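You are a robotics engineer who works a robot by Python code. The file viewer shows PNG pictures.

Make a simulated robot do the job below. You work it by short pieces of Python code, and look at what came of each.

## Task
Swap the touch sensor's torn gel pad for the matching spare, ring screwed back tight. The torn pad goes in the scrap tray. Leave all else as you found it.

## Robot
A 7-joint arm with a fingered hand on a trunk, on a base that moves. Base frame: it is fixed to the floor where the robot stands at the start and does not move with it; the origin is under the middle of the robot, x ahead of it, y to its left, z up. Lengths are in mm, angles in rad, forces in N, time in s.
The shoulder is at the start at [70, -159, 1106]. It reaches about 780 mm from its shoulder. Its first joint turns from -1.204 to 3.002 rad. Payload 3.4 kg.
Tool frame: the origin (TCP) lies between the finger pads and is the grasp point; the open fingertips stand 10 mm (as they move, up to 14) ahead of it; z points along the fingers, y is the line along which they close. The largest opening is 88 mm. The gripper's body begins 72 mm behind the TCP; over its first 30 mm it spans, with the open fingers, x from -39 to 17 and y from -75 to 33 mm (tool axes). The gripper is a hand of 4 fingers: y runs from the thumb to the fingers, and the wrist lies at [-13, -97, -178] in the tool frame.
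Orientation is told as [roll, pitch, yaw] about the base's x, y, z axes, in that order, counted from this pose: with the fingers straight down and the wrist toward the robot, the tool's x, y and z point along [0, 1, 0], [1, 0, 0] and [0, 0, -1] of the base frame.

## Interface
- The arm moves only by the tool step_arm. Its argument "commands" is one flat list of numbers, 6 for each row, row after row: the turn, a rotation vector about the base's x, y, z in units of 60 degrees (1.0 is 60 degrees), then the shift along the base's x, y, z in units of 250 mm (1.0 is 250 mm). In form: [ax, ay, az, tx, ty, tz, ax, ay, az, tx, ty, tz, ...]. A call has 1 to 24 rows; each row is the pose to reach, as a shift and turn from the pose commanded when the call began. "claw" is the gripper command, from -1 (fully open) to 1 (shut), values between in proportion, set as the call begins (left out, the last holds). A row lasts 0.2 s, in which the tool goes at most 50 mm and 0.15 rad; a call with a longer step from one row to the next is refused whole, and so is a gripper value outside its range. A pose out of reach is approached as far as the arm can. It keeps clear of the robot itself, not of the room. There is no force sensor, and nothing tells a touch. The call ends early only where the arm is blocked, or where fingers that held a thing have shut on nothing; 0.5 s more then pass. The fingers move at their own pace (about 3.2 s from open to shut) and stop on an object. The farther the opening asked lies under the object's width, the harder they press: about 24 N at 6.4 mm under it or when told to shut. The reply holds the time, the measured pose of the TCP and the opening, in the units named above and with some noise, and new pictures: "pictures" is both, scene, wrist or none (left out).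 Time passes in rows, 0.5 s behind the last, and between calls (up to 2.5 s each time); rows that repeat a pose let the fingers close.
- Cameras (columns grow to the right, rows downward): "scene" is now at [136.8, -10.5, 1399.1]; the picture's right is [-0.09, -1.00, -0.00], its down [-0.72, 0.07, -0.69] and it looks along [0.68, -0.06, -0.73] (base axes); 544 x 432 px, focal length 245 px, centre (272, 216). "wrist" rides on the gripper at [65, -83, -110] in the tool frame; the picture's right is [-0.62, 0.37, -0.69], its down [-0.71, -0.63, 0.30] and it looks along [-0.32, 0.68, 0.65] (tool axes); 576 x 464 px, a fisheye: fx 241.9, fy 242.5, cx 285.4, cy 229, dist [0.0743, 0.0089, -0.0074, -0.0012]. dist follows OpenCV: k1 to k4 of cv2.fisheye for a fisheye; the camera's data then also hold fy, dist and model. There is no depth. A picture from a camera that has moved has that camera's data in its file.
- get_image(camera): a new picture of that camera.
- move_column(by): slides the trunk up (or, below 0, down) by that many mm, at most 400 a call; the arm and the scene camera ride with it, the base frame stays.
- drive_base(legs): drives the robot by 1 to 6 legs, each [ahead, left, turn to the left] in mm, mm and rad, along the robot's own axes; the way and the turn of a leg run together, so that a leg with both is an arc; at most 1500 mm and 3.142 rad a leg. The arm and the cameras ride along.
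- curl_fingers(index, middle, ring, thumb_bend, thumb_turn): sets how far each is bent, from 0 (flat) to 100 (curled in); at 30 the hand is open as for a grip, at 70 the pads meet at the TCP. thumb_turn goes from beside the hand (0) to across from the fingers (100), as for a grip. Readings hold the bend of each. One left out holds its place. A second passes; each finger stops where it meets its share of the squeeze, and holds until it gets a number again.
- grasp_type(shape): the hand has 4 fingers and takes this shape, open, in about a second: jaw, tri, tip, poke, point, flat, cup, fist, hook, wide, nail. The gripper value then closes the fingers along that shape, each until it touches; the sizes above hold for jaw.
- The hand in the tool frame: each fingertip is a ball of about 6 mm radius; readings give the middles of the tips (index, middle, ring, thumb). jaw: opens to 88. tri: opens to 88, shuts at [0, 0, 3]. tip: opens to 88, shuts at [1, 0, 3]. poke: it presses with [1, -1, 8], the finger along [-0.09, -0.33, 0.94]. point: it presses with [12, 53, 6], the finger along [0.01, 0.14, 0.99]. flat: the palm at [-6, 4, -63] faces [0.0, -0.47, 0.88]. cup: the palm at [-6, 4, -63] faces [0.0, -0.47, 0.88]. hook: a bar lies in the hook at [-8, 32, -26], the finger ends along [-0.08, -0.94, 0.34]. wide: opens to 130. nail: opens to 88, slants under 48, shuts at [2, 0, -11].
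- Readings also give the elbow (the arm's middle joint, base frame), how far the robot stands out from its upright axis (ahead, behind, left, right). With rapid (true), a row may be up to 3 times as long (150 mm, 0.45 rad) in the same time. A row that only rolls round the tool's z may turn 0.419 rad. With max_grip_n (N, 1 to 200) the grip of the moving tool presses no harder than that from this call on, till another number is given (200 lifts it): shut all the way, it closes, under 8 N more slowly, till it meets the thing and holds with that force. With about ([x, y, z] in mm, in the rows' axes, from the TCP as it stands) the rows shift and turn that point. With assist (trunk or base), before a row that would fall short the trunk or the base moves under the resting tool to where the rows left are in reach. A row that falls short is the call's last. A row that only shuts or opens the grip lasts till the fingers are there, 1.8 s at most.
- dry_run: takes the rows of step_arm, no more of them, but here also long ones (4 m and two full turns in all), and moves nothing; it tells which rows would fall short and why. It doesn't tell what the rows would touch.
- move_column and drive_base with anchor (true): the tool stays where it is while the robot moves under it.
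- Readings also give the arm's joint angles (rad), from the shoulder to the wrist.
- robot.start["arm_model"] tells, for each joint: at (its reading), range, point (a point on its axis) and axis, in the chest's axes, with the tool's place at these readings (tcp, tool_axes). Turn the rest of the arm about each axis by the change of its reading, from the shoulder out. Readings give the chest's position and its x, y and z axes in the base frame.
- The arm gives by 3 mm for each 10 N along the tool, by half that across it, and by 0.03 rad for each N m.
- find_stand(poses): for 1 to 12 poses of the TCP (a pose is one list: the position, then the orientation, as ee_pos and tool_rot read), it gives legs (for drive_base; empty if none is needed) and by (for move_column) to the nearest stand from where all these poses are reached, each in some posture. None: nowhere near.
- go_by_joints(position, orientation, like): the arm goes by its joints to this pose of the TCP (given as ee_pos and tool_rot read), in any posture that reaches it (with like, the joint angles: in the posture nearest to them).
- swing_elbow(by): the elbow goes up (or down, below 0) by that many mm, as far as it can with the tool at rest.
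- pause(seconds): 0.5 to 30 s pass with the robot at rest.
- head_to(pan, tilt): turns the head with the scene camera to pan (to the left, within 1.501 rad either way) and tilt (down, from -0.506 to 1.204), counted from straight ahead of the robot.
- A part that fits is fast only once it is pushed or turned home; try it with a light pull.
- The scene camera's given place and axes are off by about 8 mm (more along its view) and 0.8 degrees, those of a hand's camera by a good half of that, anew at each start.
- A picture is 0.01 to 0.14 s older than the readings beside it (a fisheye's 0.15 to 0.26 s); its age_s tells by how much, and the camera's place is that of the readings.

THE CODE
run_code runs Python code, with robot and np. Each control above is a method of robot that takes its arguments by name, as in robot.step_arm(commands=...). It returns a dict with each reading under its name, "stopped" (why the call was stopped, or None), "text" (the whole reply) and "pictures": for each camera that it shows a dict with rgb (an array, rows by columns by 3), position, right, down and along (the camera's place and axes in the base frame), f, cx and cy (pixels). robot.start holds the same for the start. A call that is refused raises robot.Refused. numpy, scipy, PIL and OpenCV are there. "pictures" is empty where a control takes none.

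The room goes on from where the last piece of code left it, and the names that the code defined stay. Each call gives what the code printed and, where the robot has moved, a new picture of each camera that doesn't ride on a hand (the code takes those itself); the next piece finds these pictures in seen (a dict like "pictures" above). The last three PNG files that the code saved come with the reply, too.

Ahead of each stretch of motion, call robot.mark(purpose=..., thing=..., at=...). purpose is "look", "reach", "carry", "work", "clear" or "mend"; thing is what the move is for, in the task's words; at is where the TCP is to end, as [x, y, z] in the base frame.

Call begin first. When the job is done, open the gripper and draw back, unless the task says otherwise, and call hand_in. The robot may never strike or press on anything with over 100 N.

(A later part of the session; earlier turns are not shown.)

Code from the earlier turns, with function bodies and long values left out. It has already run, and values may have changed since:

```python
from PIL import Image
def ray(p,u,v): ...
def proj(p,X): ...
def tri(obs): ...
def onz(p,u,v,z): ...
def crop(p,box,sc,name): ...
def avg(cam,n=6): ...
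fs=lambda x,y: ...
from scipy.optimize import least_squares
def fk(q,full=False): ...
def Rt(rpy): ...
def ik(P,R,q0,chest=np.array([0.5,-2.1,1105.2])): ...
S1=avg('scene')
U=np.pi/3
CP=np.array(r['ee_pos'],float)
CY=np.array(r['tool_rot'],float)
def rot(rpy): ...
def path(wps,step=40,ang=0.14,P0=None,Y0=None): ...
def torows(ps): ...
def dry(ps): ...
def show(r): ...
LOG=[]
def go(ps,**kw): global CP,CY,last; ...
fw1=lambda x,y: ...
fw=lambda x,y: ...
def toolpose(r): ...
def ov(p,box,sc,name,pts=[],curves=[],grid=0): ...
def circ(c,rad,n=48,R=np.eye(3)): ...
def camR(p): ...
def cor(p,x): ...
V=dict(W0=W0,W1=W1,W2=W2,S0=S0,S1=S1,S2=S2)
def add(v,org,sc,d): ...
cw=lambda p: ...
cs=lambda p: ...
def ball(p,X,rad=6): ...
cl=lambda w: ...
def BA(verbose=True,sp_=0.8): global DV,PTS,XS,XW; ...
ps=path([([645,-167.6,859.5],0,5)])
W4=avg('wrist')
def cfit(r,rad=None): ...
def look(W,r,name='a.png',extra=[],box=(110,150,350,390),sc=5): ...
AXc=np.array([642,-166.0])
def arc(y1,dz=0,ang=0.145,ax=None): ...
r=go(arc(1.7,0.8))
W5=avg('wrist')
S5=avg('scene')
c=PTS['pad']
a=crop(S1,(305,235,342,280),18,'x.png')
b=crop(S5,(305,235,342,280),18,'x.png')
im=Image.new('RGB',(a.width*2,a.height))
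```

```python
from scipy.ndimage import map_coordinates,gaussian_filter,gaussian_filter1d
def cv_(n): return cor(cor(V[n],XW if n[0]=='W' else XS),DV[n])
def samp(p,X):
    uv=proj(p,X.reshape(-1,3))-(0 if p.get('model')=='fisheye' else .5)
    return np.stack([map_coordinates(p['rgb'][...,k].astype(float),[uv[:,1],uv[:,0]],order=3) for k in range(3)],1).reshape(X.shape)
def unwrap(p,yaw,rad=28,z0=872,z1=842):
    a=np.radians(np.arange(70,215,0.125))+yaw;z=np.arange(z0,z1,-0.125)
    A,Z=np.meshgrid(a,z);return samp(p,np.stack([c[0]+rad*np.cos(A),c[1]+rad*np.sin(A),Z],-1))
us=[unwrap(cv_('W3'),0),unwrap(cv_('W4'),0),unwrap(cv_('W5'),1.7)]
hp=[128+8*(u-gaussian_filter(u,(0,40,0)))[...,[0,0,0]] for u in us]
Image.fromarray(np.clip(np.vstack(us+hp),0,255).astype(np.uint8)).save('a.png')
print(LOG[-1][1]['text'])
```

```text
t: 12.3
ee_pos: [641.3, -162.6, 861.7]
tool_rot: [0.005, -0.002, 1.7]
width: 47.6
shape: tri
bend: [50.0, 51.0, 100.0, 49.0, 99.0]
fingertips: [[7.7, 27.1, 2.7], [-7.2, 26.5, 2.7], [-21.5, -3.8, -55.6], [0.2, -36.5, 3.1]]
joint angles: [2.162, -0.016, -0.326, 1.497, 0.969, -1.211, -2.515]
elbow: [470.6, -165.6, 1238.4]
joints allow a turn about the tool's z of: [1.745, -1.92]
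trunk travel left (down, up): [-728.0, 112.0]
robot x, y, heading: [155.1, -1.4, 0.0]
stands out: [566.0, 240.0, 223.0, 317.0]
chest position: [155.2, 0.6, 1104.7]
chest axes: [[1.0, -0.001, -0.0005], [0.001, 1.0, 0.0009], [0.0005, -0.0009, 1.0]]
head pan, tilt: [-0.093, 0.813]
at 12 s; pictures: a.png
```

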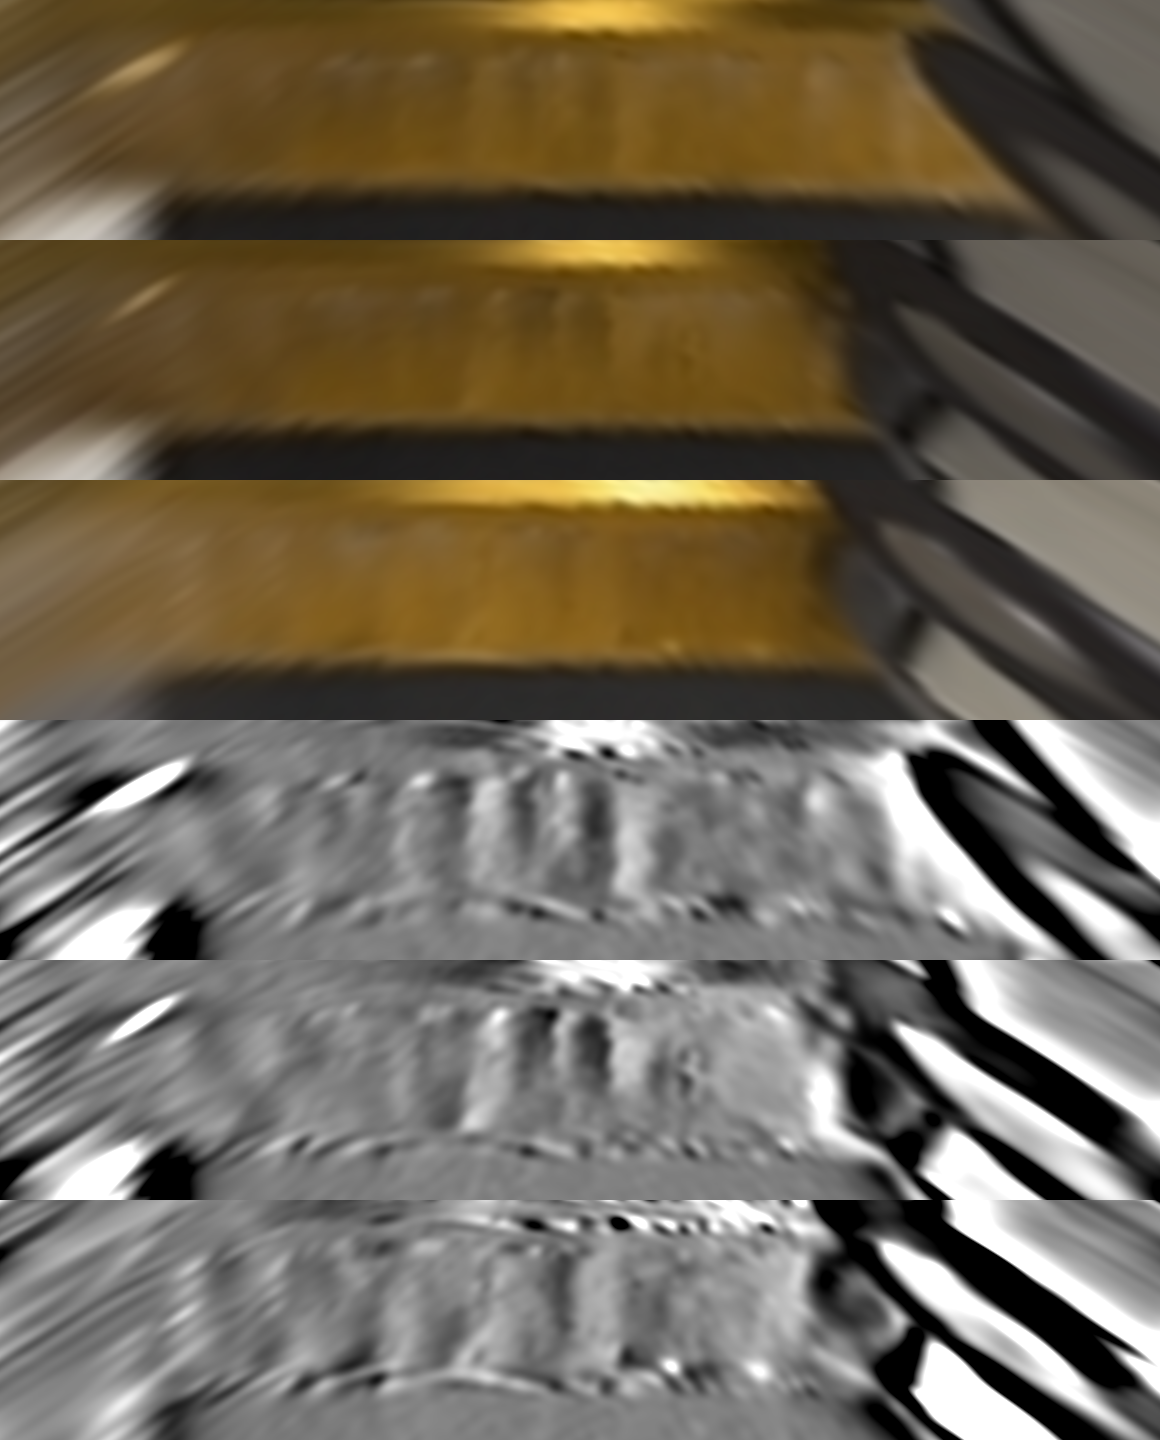

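```python
for ye in (4.0,3.8,3.6,3.4):
    ps=arc(ye,0.9);t=dry(ps);print(ye,t)
    if t.startswith('every'):break
r=go(ps);print(cfit(r),CP)
W6=avg('wrist');r6=r;S6=avg('scene')
look(W6,r,extra=[circ(c,13),circ(c-[0,0,5],28),circ(c-[0,0,26.5],28)])
crop(S6,(290,200,370,300),10,'c.png')
```

```text
4.0 would fall short: row 15, 16 (row 15: joint 6, 7 at its end (1 is at the shoulder); short by 2.0 mm and 0.052 rad; another posture of the arm reaches the last pose; with assist the robot looks for a place from which the rows are in reach)
3.8 every row is in reach
{'t': 15.8, 'stopped': None, 'ee_pos': [638.2, -166.5, 862.2], 'tool_rot': [0.006, 0.003, -2.489], 'width': 47.2, 'bend': [49.0, 50.0, 100.0, 48.0, 100.0], 'fingertips': [[8.0, 28.7, 3.5], [-6.5, 27.7, 4.3], [-21.5, -3.8, -55.6], [-0.6, -33.4, 3.2]], 'joint angles': [1.632, 0.51, 1.246, 1.306, -1.37, -1.943, -3.019], 'chest position': [156.3, -1.5, 1107.7]}
(array([ 2.85, -2.23, 31.36]), array([ 641.7, -167.4,  858.6])) [ 638.64812424 -166.57002533  861.2       ]
at 16 s; pictures: scene, a.png, c.png
```

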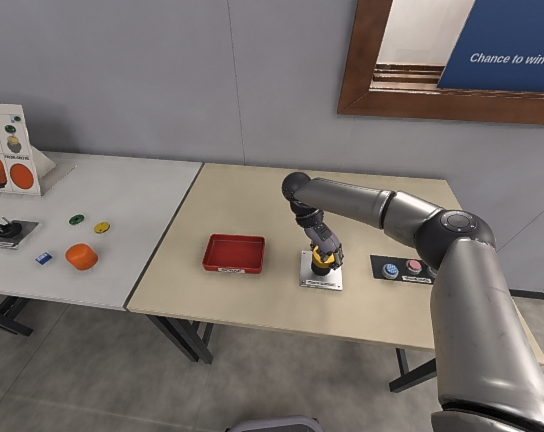

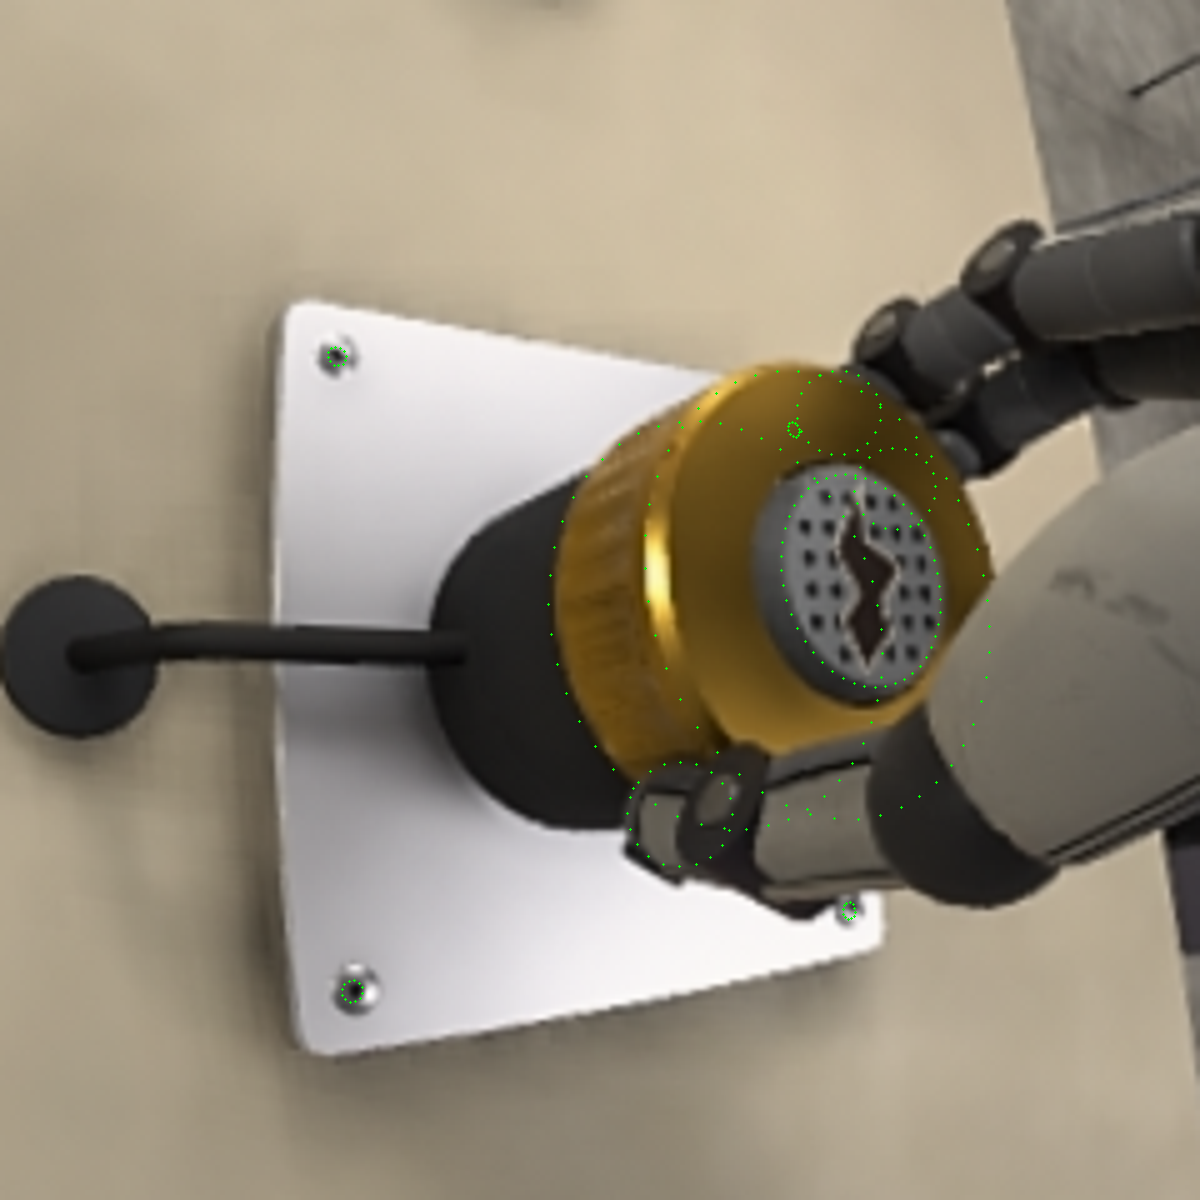

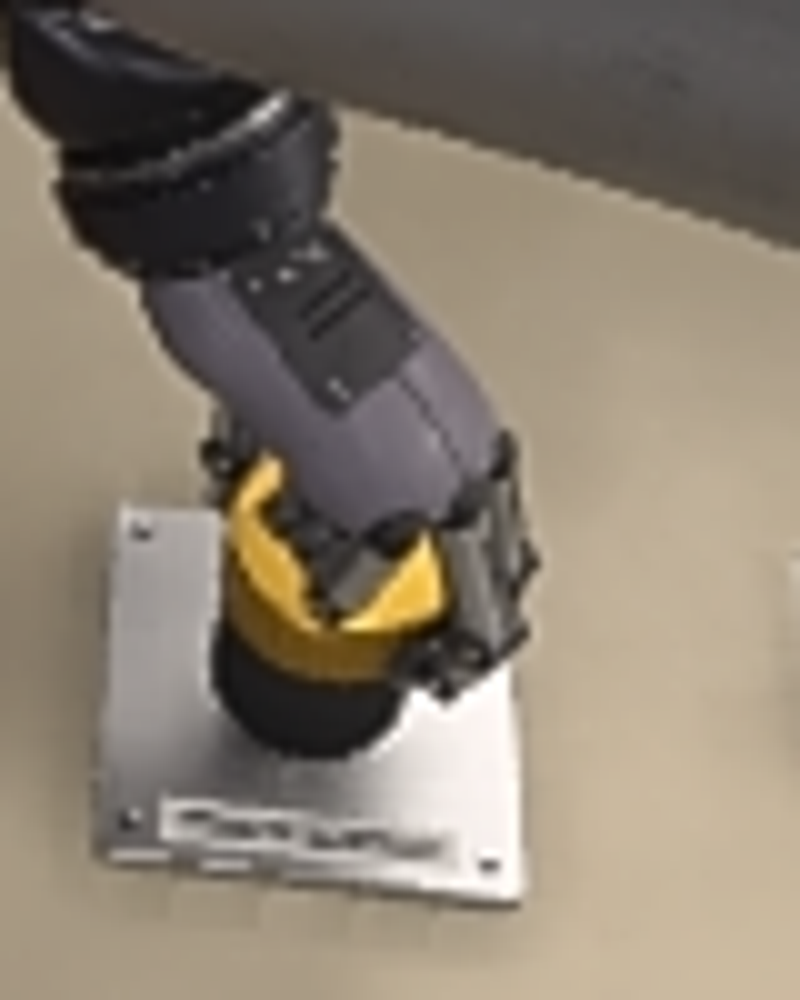

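```python
V['W6']=W6
add('W6',(110,150),5,dict(pad=(866,576),FR=(337,355),FL=(356,990),NL=(851,909)))
BA();c=PTS['pad']
def side(ws,box=(190,215,315,320),sc=5,name='a.png'):
    ims=[Image.fromarray(w['rgb']).crop(box).resize(((box[2]-box[0])*sc,(box[3]-box[1])*sc),Image.BICUBIC) for w in ws]
    Image.fromarray(np.hstack([np.array(i) for i in ims])).save(name)
side([W4,W6],sc=7)
def prof(p):
    # heights of edges on the side that faces the camera
    az=np.arctan2(*(p['position'][:2]-c[:2])[::-1]);out=[]
    for rad,z0,z1,f in((28,860,838,lambda u:u[:,0]-u[:,2]),(14.8,874,863,lambda u:-(u[:,0]-u[:,2])/(u[:,0]+u[:,2]))):
        a=az+np.radians(np.arange(-35,25,1.));z=np.arange(z0,z1,-0.05)
        A,Z=np.meshgrid(a,z);u=samp(p,np.stack([c[0]+rad*np.cos(A),c[1]+rad*np.sin(A),Z],-1)).mean(1)
        g=np.gradient(gaussian_filter1d(f(u),10));out.append(round(z[np.argmin(g)],2))
    return out
for n in('W2','W3','W4','W5','W6'):print(n,prof(cv_(n)))
us=[unwrap(cv_('W4'),0),unwrap(cv_('W5'),1.7),unwrap(cv_('W6'),3.8)]
hp=[128+8*(u-gaussian_filter(u,(0,40,0)))[...,[0,0,0]] for u in us]
Image.fromarray(np.clip(np.vstack(us+hp),0,255).astype(np.uint8)).save('b.png')
```

```text
W [ 3.9614  1.7253 -5.8626 -0.0025  0.0008  0.0079] [0.7222 0.5568 0.8726 0.0025 0.0028 0.0021]
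S [-1.2429  1.1768 15.0746 -0.0063 -0.0091  0.0042]
FL [ 690.2 -130.2  808.1] [0.6 0.5 1. ]
FR [ 670.2 -219.7  807.9] [0.5 0.5 1. ]
NL [ 600.8 -110.2  808.2] [0.5 0.5 1. ]
NR [ 580.6 -199.5  807.9] [0.5 0.5 0.9]
grey [ 598.1 -464.5  825. ] [1.  0.7 1.2]
mFL [ 670.1 -316.   802. ] [0.8 0.6 1.1]
mFR [ 620.8 -529.1  802.3] [1.2 0.9 1.1]
mNL [ 597.8 -300.   802. ] [0.7 0.6 1. ]
mNR [ 549.2 -513.1  801.9] [1.1 0.8 1.1]
pad [ 640.2 -166.2  874.5] [0.5 0.4 0.9]
pink [ 614.8 -411.4  824.2] [0.9 0.7 1.1]
rms 0.14999023531850114 tips [ 1.3 -0.3 -0.1 -0.1 -0.5  0.2 -0.3 -0.2  0.2 -0.3]
{'S0': array([ 0.2, -0.1,  0. ]), 'S1': array([-0.1,  0. , -0.1]), 'S2': array([-0. ,  0.1, -0. ]), 'W0': array([0. , 0.3, 0.3]), 'W1': array([ 0.2, -0.4,  0. ]), 'W2': array([-0.4, -0.3, -0.1]), 'W3': array([-0.1,  0.3,  1. ]), 'W4': array([ 0.2,  0. , -0.6]), 'W5': array([ 0. , -0.1, -0.4]), 'W6': array([ 0. ,  0.1, -0.1])}
W2 [np.float64(848.5), np.float64(872.3)]
W3 [np.float64(848.4), np.float64(871.45)]
W4 [np.float64(848.85), np.float64(871.85)]
W5 [np.float64(849.35), np.float64(870.5)]
W6 [np.float64(849.4), np.float64(871.1)]
at 16 s; pictures: a.png, b.png
```

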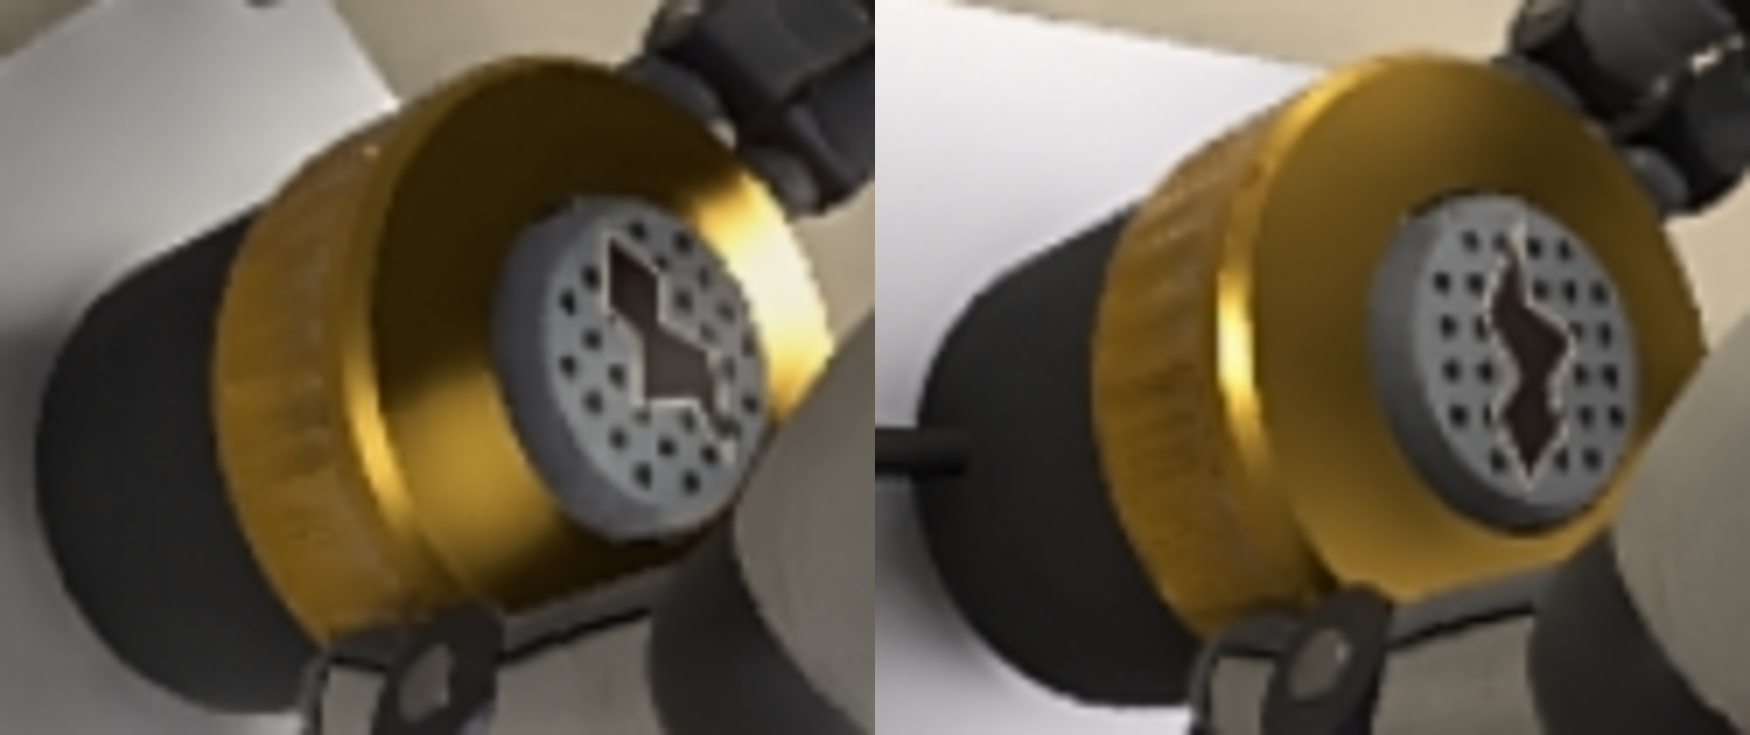

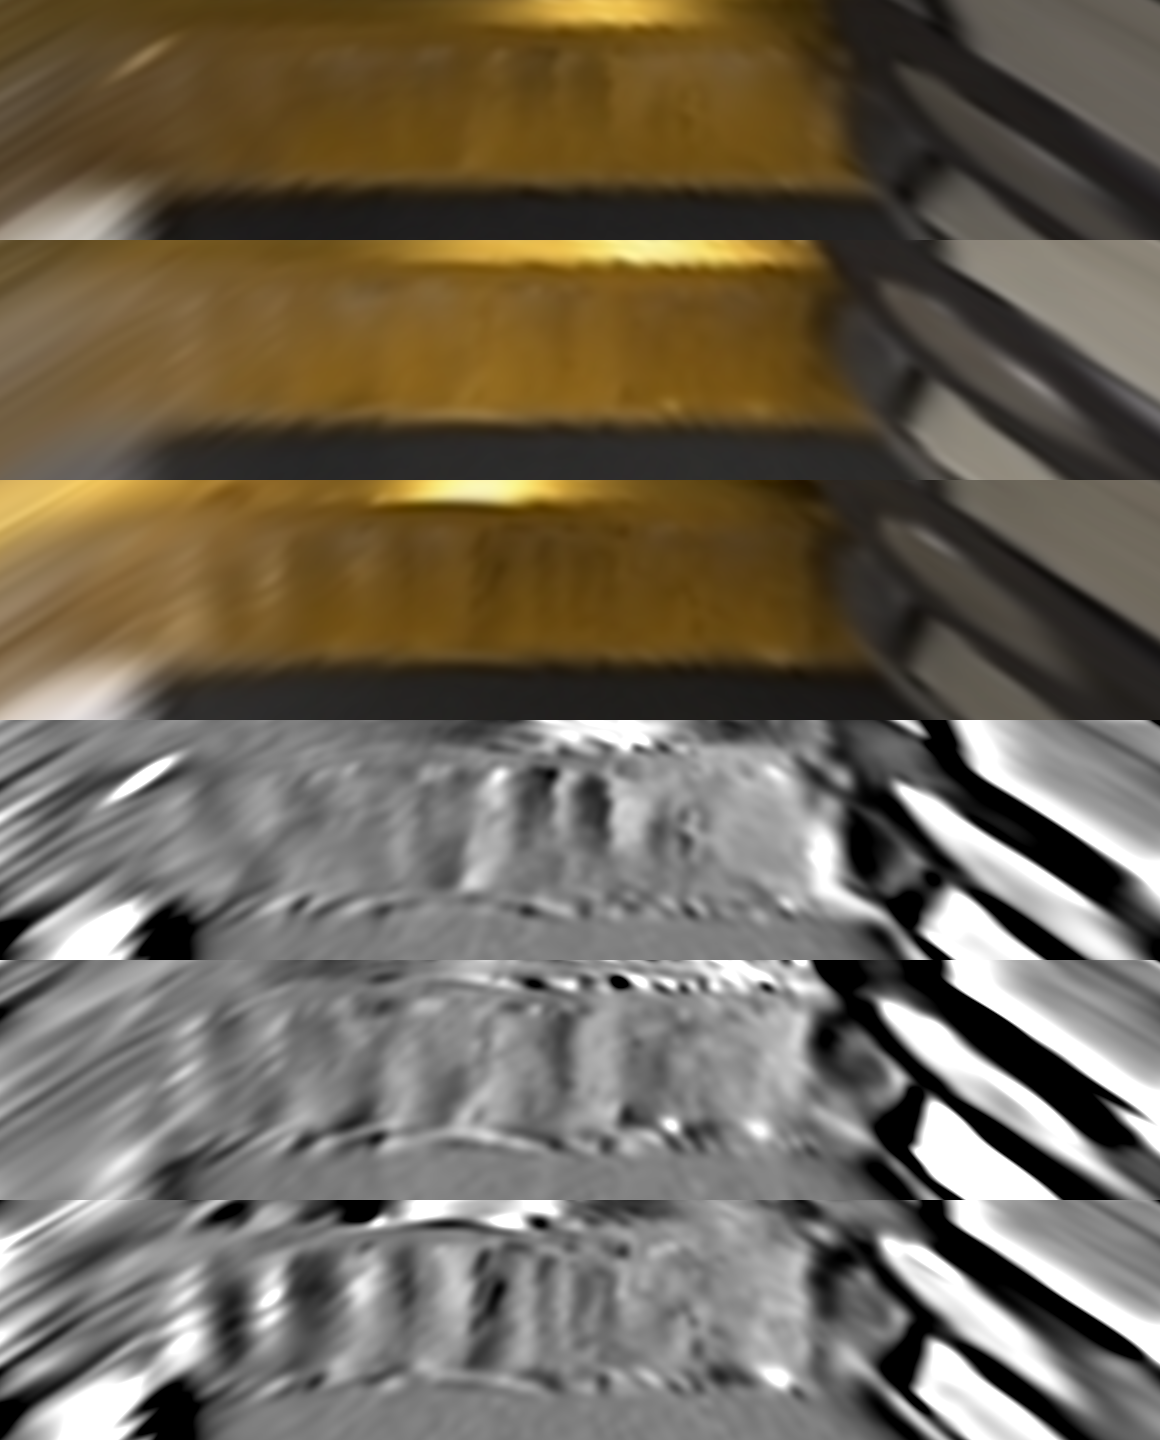

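```python
def findscrews(p,keys,win=3):
    out={}
    g=gaussian_filter(p['rgb'].astype(float).mean(2),0.8)
    for k in keys:
        u,v=proj(p,PTS[k])[0]
        uu,vv=np.meshgrid(np.arange(u-win,u+win,0.1),np.arange(v-win,v+win,0.1))
        s=map_coordinates(g,[vv,uu],order=3);i=np.unravel_index(np.argmin(s),s.shape);out[k]=(uu[i],vv[i])
    return out
def reg(W,keys,win=3):
    p=cw(W);o=findscrews(p,keys,win)
    s=least_squares(lambda x:np.r_[np.concatenate([(proj(cor(p,x),PTS[k])[0]-o[k])/.25 for k in keys]),x[:3]/.8,x[3:]/.0015],np.zeros(6))
    print('reg',(camR(p)@s.x[:3]).round(2),(s.fun[:-6]*.25).round(2));return cor(p,s.x)
print(prof(reg(W6,['FR','FL','NL'])))
robot.mark(purpose='work',thing='ring of the touch sensor',at=[638,-166,865])
r=go(path([(CP+[0,0,3],CY[2],1.5)]))
W7=avg('wrist');r7=r
print(prof(reg(W7,['FR','FL','NL'])))
side([W6,W7],sc=7)
```

```text
reg [ 1.01 -0.09  2.37] [-0.44  0.25 -0.46 -1.2   1.26  1.21]
[np.float64(851.05), np.float64(872.85)]
{'t': 16.4, 'stopped': None, 'ee_pos': [637.7, -166.1, 862.5], 'tool_rot': [0.004, 0.001, -2.488], 'width': 47.7, 'bend': [49.0, 50.0, 100.0, 48.0, 99.0], 'fingertips': [[7.0, 28.9, 2.7], [-6.5, 27.7, 4.3], [-21.5, -3.8, -55.6], [0.5, -34.7, 3.6]], 'joint angles': [1.637, 0.511, 1.243, 1.312, -1.365, -1.941, -3.019], 'chest position': [156.7, -0.8, 1107.7]}
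reg [ 1.18 -0.23  2.31] [-0.63  0.32 -0.4  -1.45  1.42  1.42]
[np.float64(851.15), np.float64(873.0)]
at 16 s; pictures: scene, a.png
```

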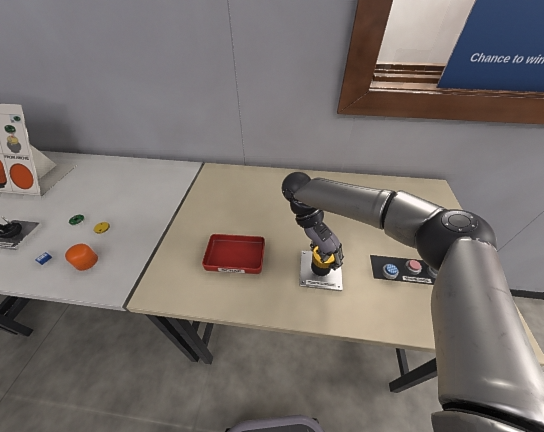

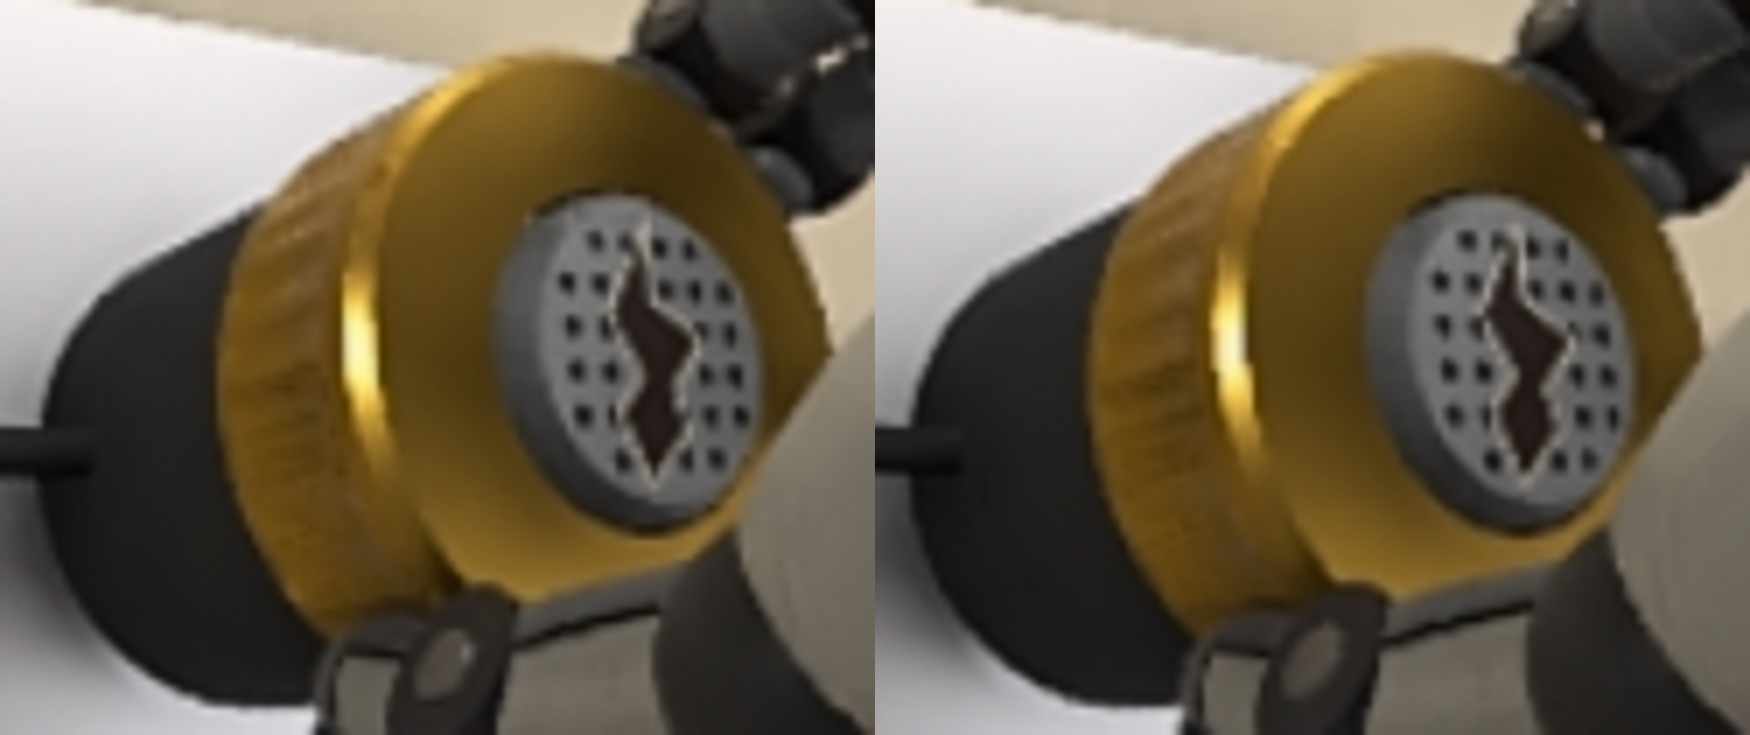

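```python
AXc=np.array([641.5,-166.2])
robot.mark(purpose='reach',thing='ring of the touch sensor',at=[640,-166,862])
p1=CP-[0,0,3]
ps=[(p1,CY.copy())]*3+[(np.r_[AXc,861],CY.copy())]
for ye in(-2.6,-1.6,-.8,0):
    print(ye,dry(path([(np.r_[AXc,861],ye)],ang=.28)))
```

```text
-2.6 would fall short: row 12, 13, 14, 15, 16, 17, 18, 19, 20, 21, 22, 23 (row 12: joint 6, 7 at its end (1 is at the shoulder); short by 1.0 mm and 2.95 rad; another posture of the arm reaches the last pose; with assist the robot looks for a place from which the rows are in reach)
-1.6 would fall short: row 12, 13, 14, 15, 16, 17, 18, 19, 20 (row 12: joint 6, 7 at its end (1 is at the shoulder); short by 1.0 mm and 3.054 rad; another posture of the arm reaches the last pose; with assist the robot looks for a place from which the rows are in reach)
-0.8 would fall short: row 12, 13, 14, 15, 16, 17 (row 12: joint 6, 7 at its end (1 is at the shoulder); short by 1.0 mm and 3.054 rad; another posture of the arm reaches the last pose; with assist the robot looks for a place from which the rows are in reach)
0 would fall short: row 12, 13, 14 (row 12: joint 6, 7 at its end (1 is at the shoulder); short by 2.0 mm and 3.037 rad; another posture of the arm reaches the last pose; with assist the robot looks for a place from which the rows are in reach)
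at 16 s; pictures: scene
```

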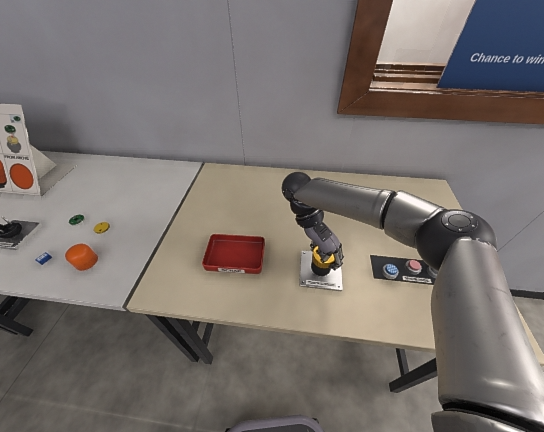

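```python
def torows(ps):
    rows=[]
    for p,y in ps:
        if np.allclose(y[:2],CY[:2],atol=1e-9): rv=np.array([0,0,y[2]-CY[2]])
        else:
            assert abs(y[2]-CY[2])<3.0
            rv=(rot(y)*rot(CY).inv()).as_rotvec()
        rows+=[*(rv/U),*((p-CP)/250)]
    return [float(x) for x in rows]
for ye in(-2.8,):
    ps=path([(np.r_[AXc,861],ye)],ang=.28);print([round(y[2],2) for p,y in ps])
    print(ye,dry(ps))
```

```text
[np.float64(3.52), np.float64(3.25), np.float64(2.97), np.float64(2.7), np.float64(2.42), np.float64(2.15), np.float64(1.87), np.float64(1.6), np.float64(1.33), np.float64(1.05), np.float64(0.77), np.float64(0.5), np.float64(0.23), np.float64(-0.05), np.float64(-0.33), np.float64(-0.6), np.float64(-0.88), np.float64(-1.15), np.float64(-1.42), np.float64(-1.7), np.float64(-1.97), np.float64(-2.25), np.float64(-2.53), np.float64(-2.8)]
-2.8 every row is in reach
at 16 s; pictures: scene
```

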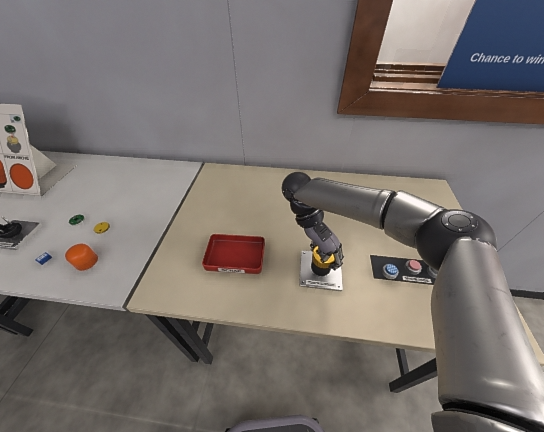

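```python
robot.mark(purpose='reach',thing='ring of the touch sensor',at=[640,-166,862])
pc=np.r_[AXc,861]
ps=[(CP-[0,0,3],CY.copy()),(CP-[0,0,3.1],CY.copy()),((CP-[0,0,3]+pc)/2,CY.copy()),(pc,CY.copy())]+path([(pc,-2.4)],ang=.31,P0=pc)
print(len(ps),dry(ps))
r=go(ps,claw=cl(78));print(r['elbow'])
W8=avg('wrist');r8=r
look(W8,r,extra=[circ(c,13),circ(c-[0,0,4],28),circ(c-[0,0,25.5],28)])
```

```text
24 would fall short: row 4 (row 4: joint 6, 7 at its end (1 is at the shoulder); short by 3.0 mm and 0.0 rad; another posture of the arm reaches the last pose; with assist the robot looks for a place from which the rows are in reach)
t: 17.7
ee_pos: [637.9, -164.6, 859.5]
tool_rot: [0.004, 0.001, -2.488]
width: 78.9
shape: tri
bend: [34.0, 34.0, 96.0, 34.0, 98.0]
fingertips: [[7.6, 44.4, 4.2], [-7.6, 44.9, 2.8], [-21.4, -5.8, -47.6], [-0.1, -46.6, 3.8]]
joint angles: [1.548, 0.527, 1.382, 1.304, -1.461, -2.012, -3.011]
elbow: [481.8, -277.2, 1097.6]
out of reach, approached as far as the arm can: row 4 (row 4: joint 6, 7 at its end (1 is at the shoulder); short by 3.0 mm and 0.0 rad)
joints allow a turn about the tool's z of: [5.76, 0.0]
trunk travel left (down, up): [-730.0, 110.0]
robot x, y, heading: [155.1, -1.4, 0.0]
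stands out: [620.0, 240.0, 223.0, 347.0]
chest position: [156.5, -0.7, 1107.8]
chest axes: [[1.0, -0.001, -0.0009], [0.001, 1.0, 0.0009], [0.0009, -0.0009, 1.0]]
head pan, tilt: [-0.093, 0.813]
Traceback (most recent call last):
  File "code23", line 6, in <module>
    r=go(ps,claw=cl(78));print(r['elbow'])
  File "code8", line 30, in go
    raise RuntimeError('stopped')
RuntimeError: stopped
at 18 s; pictures: scene
```

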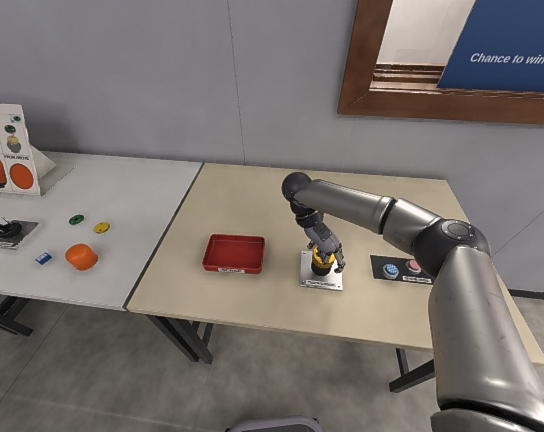

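```python
import re,ast
def cmdpose(r):
    T=np.array(r['fingertips']);A=[];B=[]
    for k in range(10):
        d=np.ones(3)*(k/10-.45)
        t=robot.dry_run(commands=[0,0,0,*map(float,d/250)])['text']
        F=np.array(ast.literal_eval(t[t.index('[['):t.rindex(']]')+2]));A.append(F-d)
    F=np.mean(A,0)
    s=least_squares(lambda x:(x[:3]+T@Rt(x[3:]).T-F).ravel(),np.r_[CP,CY]);return s.x.round(3),np.abs(s.fun).max().round(2)
print(cmdpose(last),CP,CY)
```

```text
(array([ 637.587, -165.59 ,  861.658,    0.006,    0.005,   -2.485]), np.float64(0.47)) [ 637.9 -164.6  859.5] [ 0.004  0.001 -2.488]
at 18 s; pictures: scene
```

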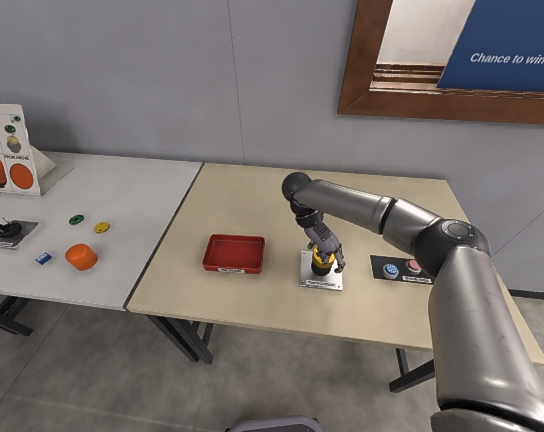

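```python
CP=np.array([637.6,-165.6,861.7]);CY=np.array([0,0,3.798])
AXc=np.array([640.2,-166.2]);pc=np.r_[AXc,861.7]
def sgo(ps,**kw):
    assert len(ps)<=24,len(ps)
    t=dry(ps)
    if not t.startswith('every'): raise RuntimeError(t)
    return go(ps,**kw)
ps=path([(pc,3.52),(pc,-2.4,40,.3)])
r=sgo(ps);print(r['elbow'])
print(cmdpose(r))
W8=avg('wrist');r8=r
look(W8,r,extra=[circ(c,13),circ(c-[0,0,4],28),circ(c-[0,0,25.5],28)])
```

```text
{'t': 22.8, 'stopped': None, 'ee_pos': [640.5, -165.5, 860.3], 'tool_rot': [0.006, 0.003, -2.401], 'width': 77.8, 'bend': [34.0, 34.0, 95.0, 35.0, 98.0], 'fingertips': [[7.6, 44.4, 4.2], [-7.6, 44.9, 2.8], [-21.3, -6.6, -47.4], [-0.2, -45.8, 2.1]], 'joint angles': [2.004, 0.216, 0.532, 1.321, -0.857, -1.548, 3.011], 'chest position': [155.0, -0.5, 1108.3]}
[487.1, -204.3, 1201.7]
(array([ 640.218, -166.215,  861.285,    0.01 ,    0.003,   -2.399]), np.float64(0.4))
at 23 s; pictures: scene, a.png
```

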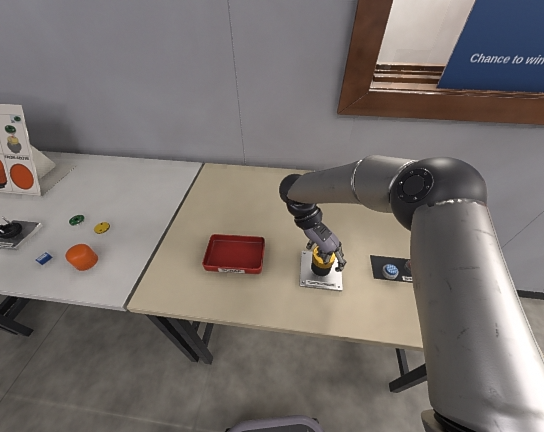

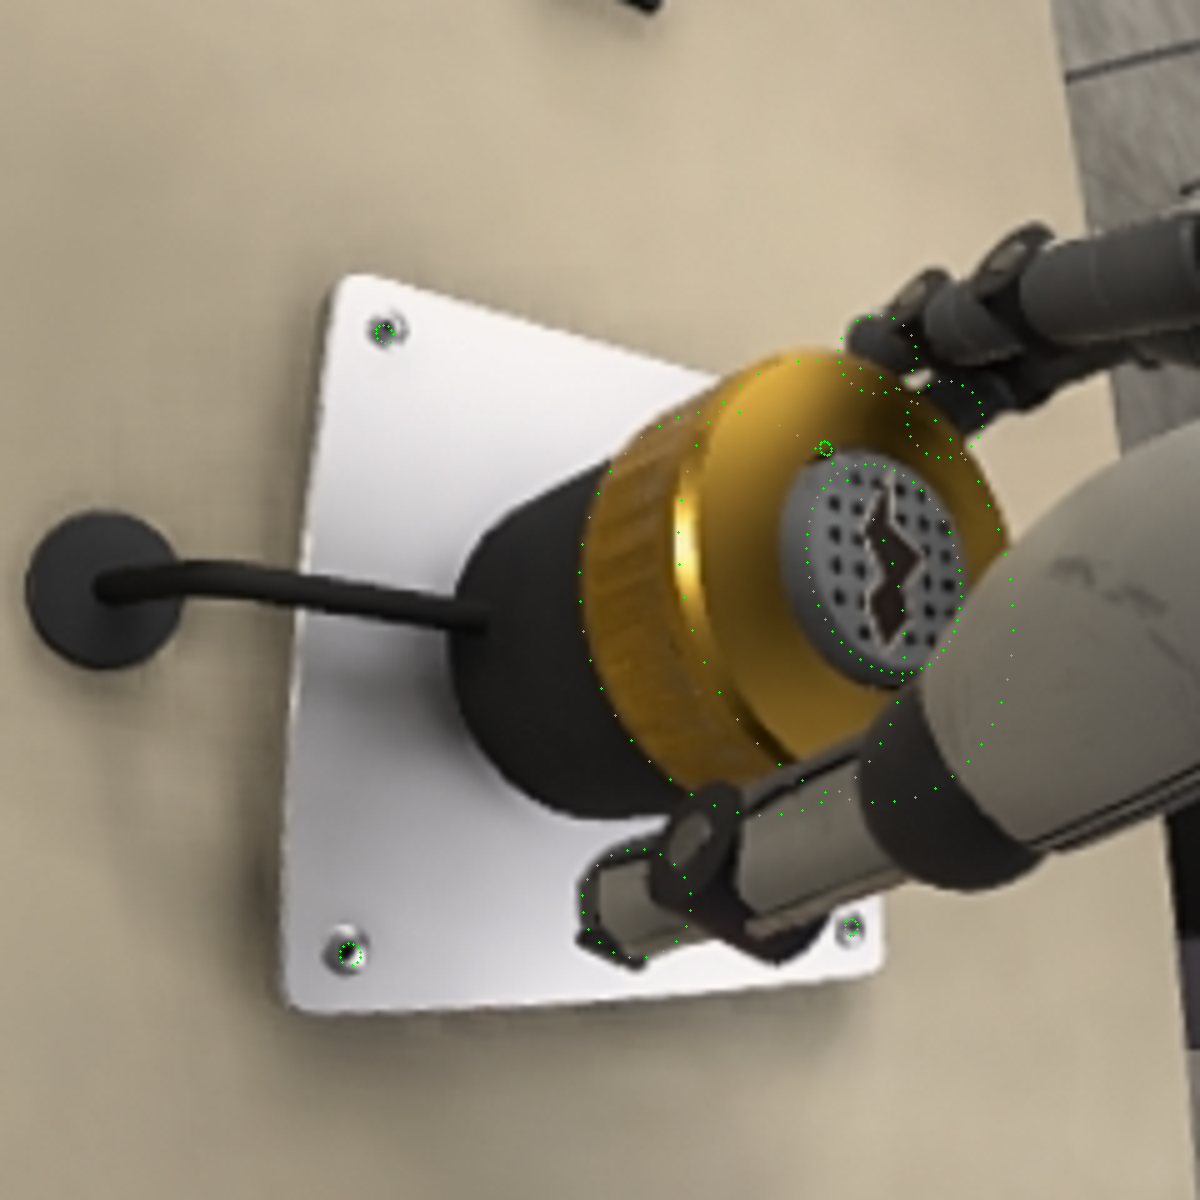

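```python
robot.mark(purpose='work',thing='ring of the touch sensor',at=[640,-166,864])
hold=lambda n=1:[(CP.copy(),CY.copy())]*n
ps=hold(2)+path([(CP+[0,0,3],0.6,40,.145)])
r=sgo(ps,claw=1);print(cfit(r),CP)
W9=avg('wrist');r9=r
look(W9,r,extra=[circ(c,13),circ(c-[0,0,4],28),circ(c-[0,0,25.5],28)])
print(prof(cw(W9)),prof(reg(W9,['NL','NR'],2)))
```

```text
{'t': 29.1, 'stopped': None, 'ee_pos': [640.2, -167.2, 862.2], 'tool_rot': [0.01, 0.007, 0.599], 'width': 45.2, 'bend': [46.0, 47.0, 100.0, 53.0, 99.0], 'fingertips': [[8.4, 31.1, 3.8], [-6.7, 32.4, 2.4], [-20.6, -3.6, -55.1], [0.5, -32.1, 3.8]], 'joint angles': [2.435, 0.593, 0.12, 2.004, -2.527, 0.019, 1.517], 'chest position': [155.9, -2.9, 1107.0]}
(array([-1.86,  0.29, 32.47]), array([ 641.4, -168.6,  858.8])) [ 640.2 -166.2  864.7]
reg [-0.65  0.24 -0.88] [ 0.26  0.09 -0.31 -0.04]
[np.float64(852.4), np.float64(873.15)] [np.float64(850.25), np.float64(871.6)]
at 29 s; pictures: scene, a.png
```

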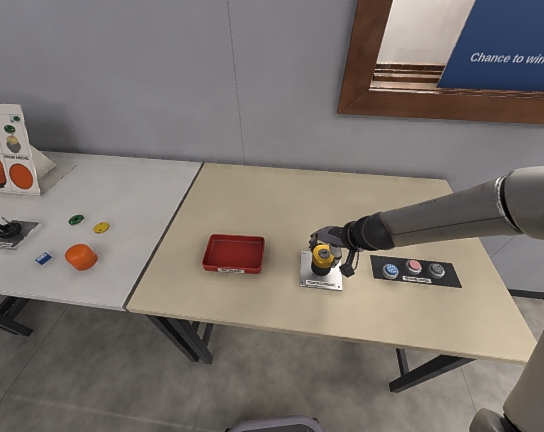

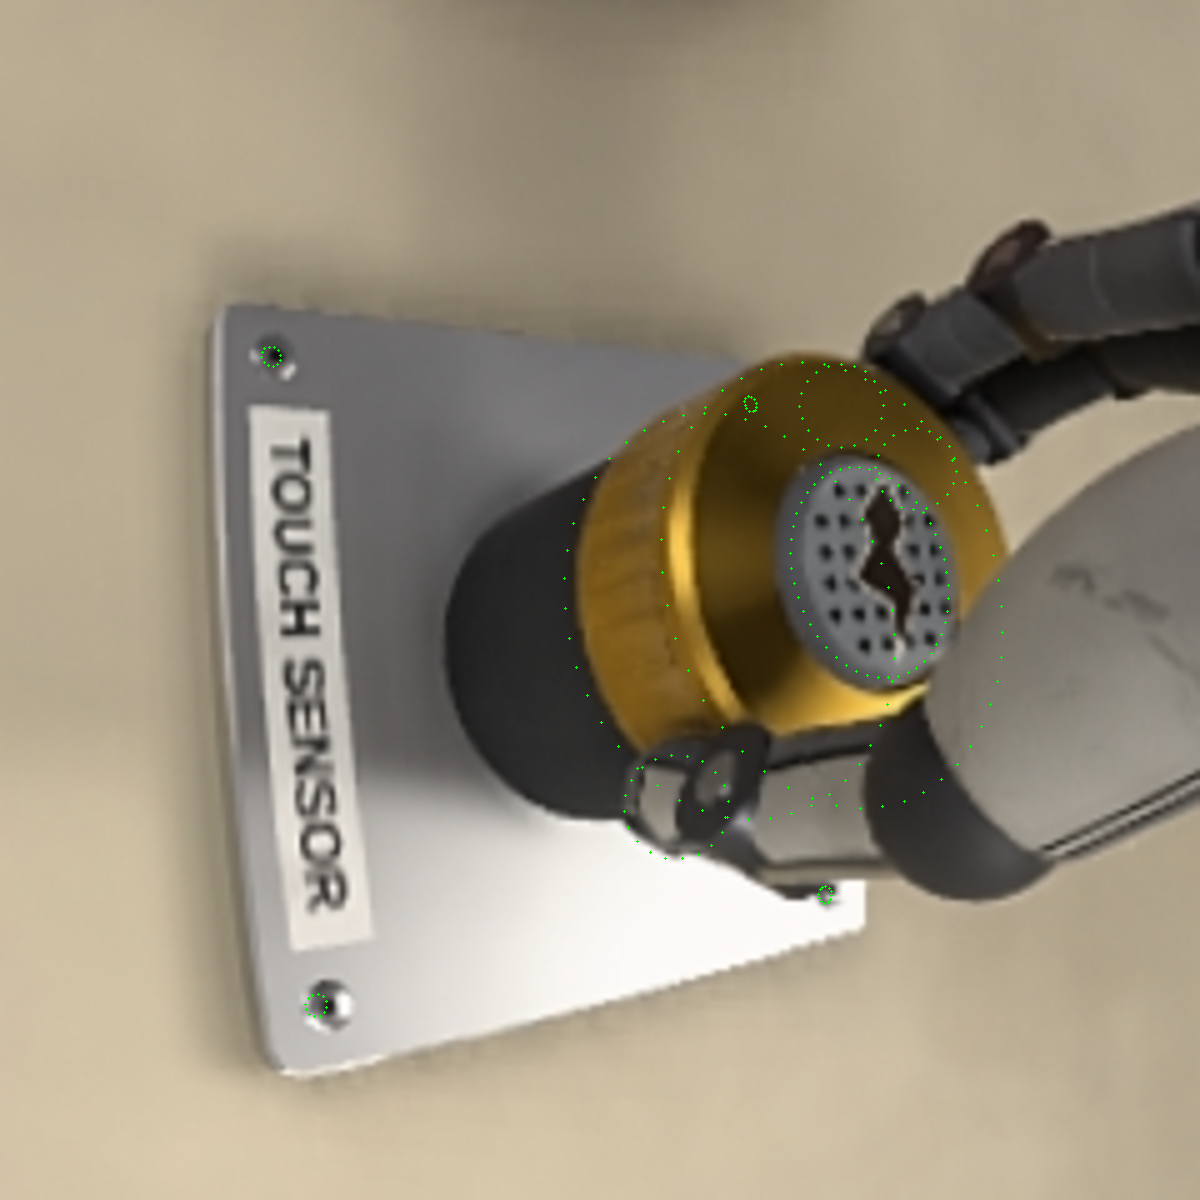

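```python
ps=path([(CP+[0,0,.8],4.0,40,.145)]);print([round(float(y[2]),2) for p,y in ps]);print(dry(ps))
ps=path([(CP+[0,0,.7],3.5,40,.145)])
r=sgo(ps);print(cfit(r),CP,r['elbow'])
W10=avg('wrist');r10=r
look(W10,r,extra=[circ(c,13),circ(c-[0,0,4],28),circ(c-[0,0,25.5],28)])
print(prof(cw(W10)),prof(reg(W10,['FL','FR'],2)))
```

```text
[0.74, 0.88, 1.03, 1.17, 1.31, 1.45, 1.59, 1.73, 1.88, 2.02, 2.16, 2.3, 2.44, 2.58, 2.73, 2.87, 3.01, 3.15, 3.29, 3.43, 3.58, 3.72, 3.86, 4.0]
would fall short: row 22, 23, 24 (row 22: the arm would meet the robot's body; short by 0.0 mm and 0.157 rad; another posture of the arm reaches the last pose; with assist the robot looks for a place from which the rows are in reach)
{'t': 33.6, 'stopped': None, 'ee_pos': [640.2, -165.3, 862.9], 'tool_rot': [0.002, 0.002, -2.787], 'width': 45.1, 'bend': [46.0, 46.0, 100.0, 53.0, 99.0], 'fingertips': [[7.6, 32.5, 4.7], [-8.0, 32.6, 2.8], [-21.2, -3.0, -54.5], [0.4, -31.2, 2.5]], 'joint angles': [2.004, -0.342, -0.374, 1.187, -2.88, 1.499, -0.469], 'chest position': [156.8, -0.7, 1106.3]}
(array([-0.4 ,  1.15, 32.36]), array([ 639. , -165.3,  859.6])) [ 640.2 -166.2  865.4] [477.7, -76.2, 1195.3]
reg [-1.1   0.43 -0.15] [-0.23  0.01  0.31  0.01]
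[np.float64(849.0), np.float64(871.1)] [np.float64(850.95), np.float64(872.45)]
at 34 s; pictures: scene, a.png
```

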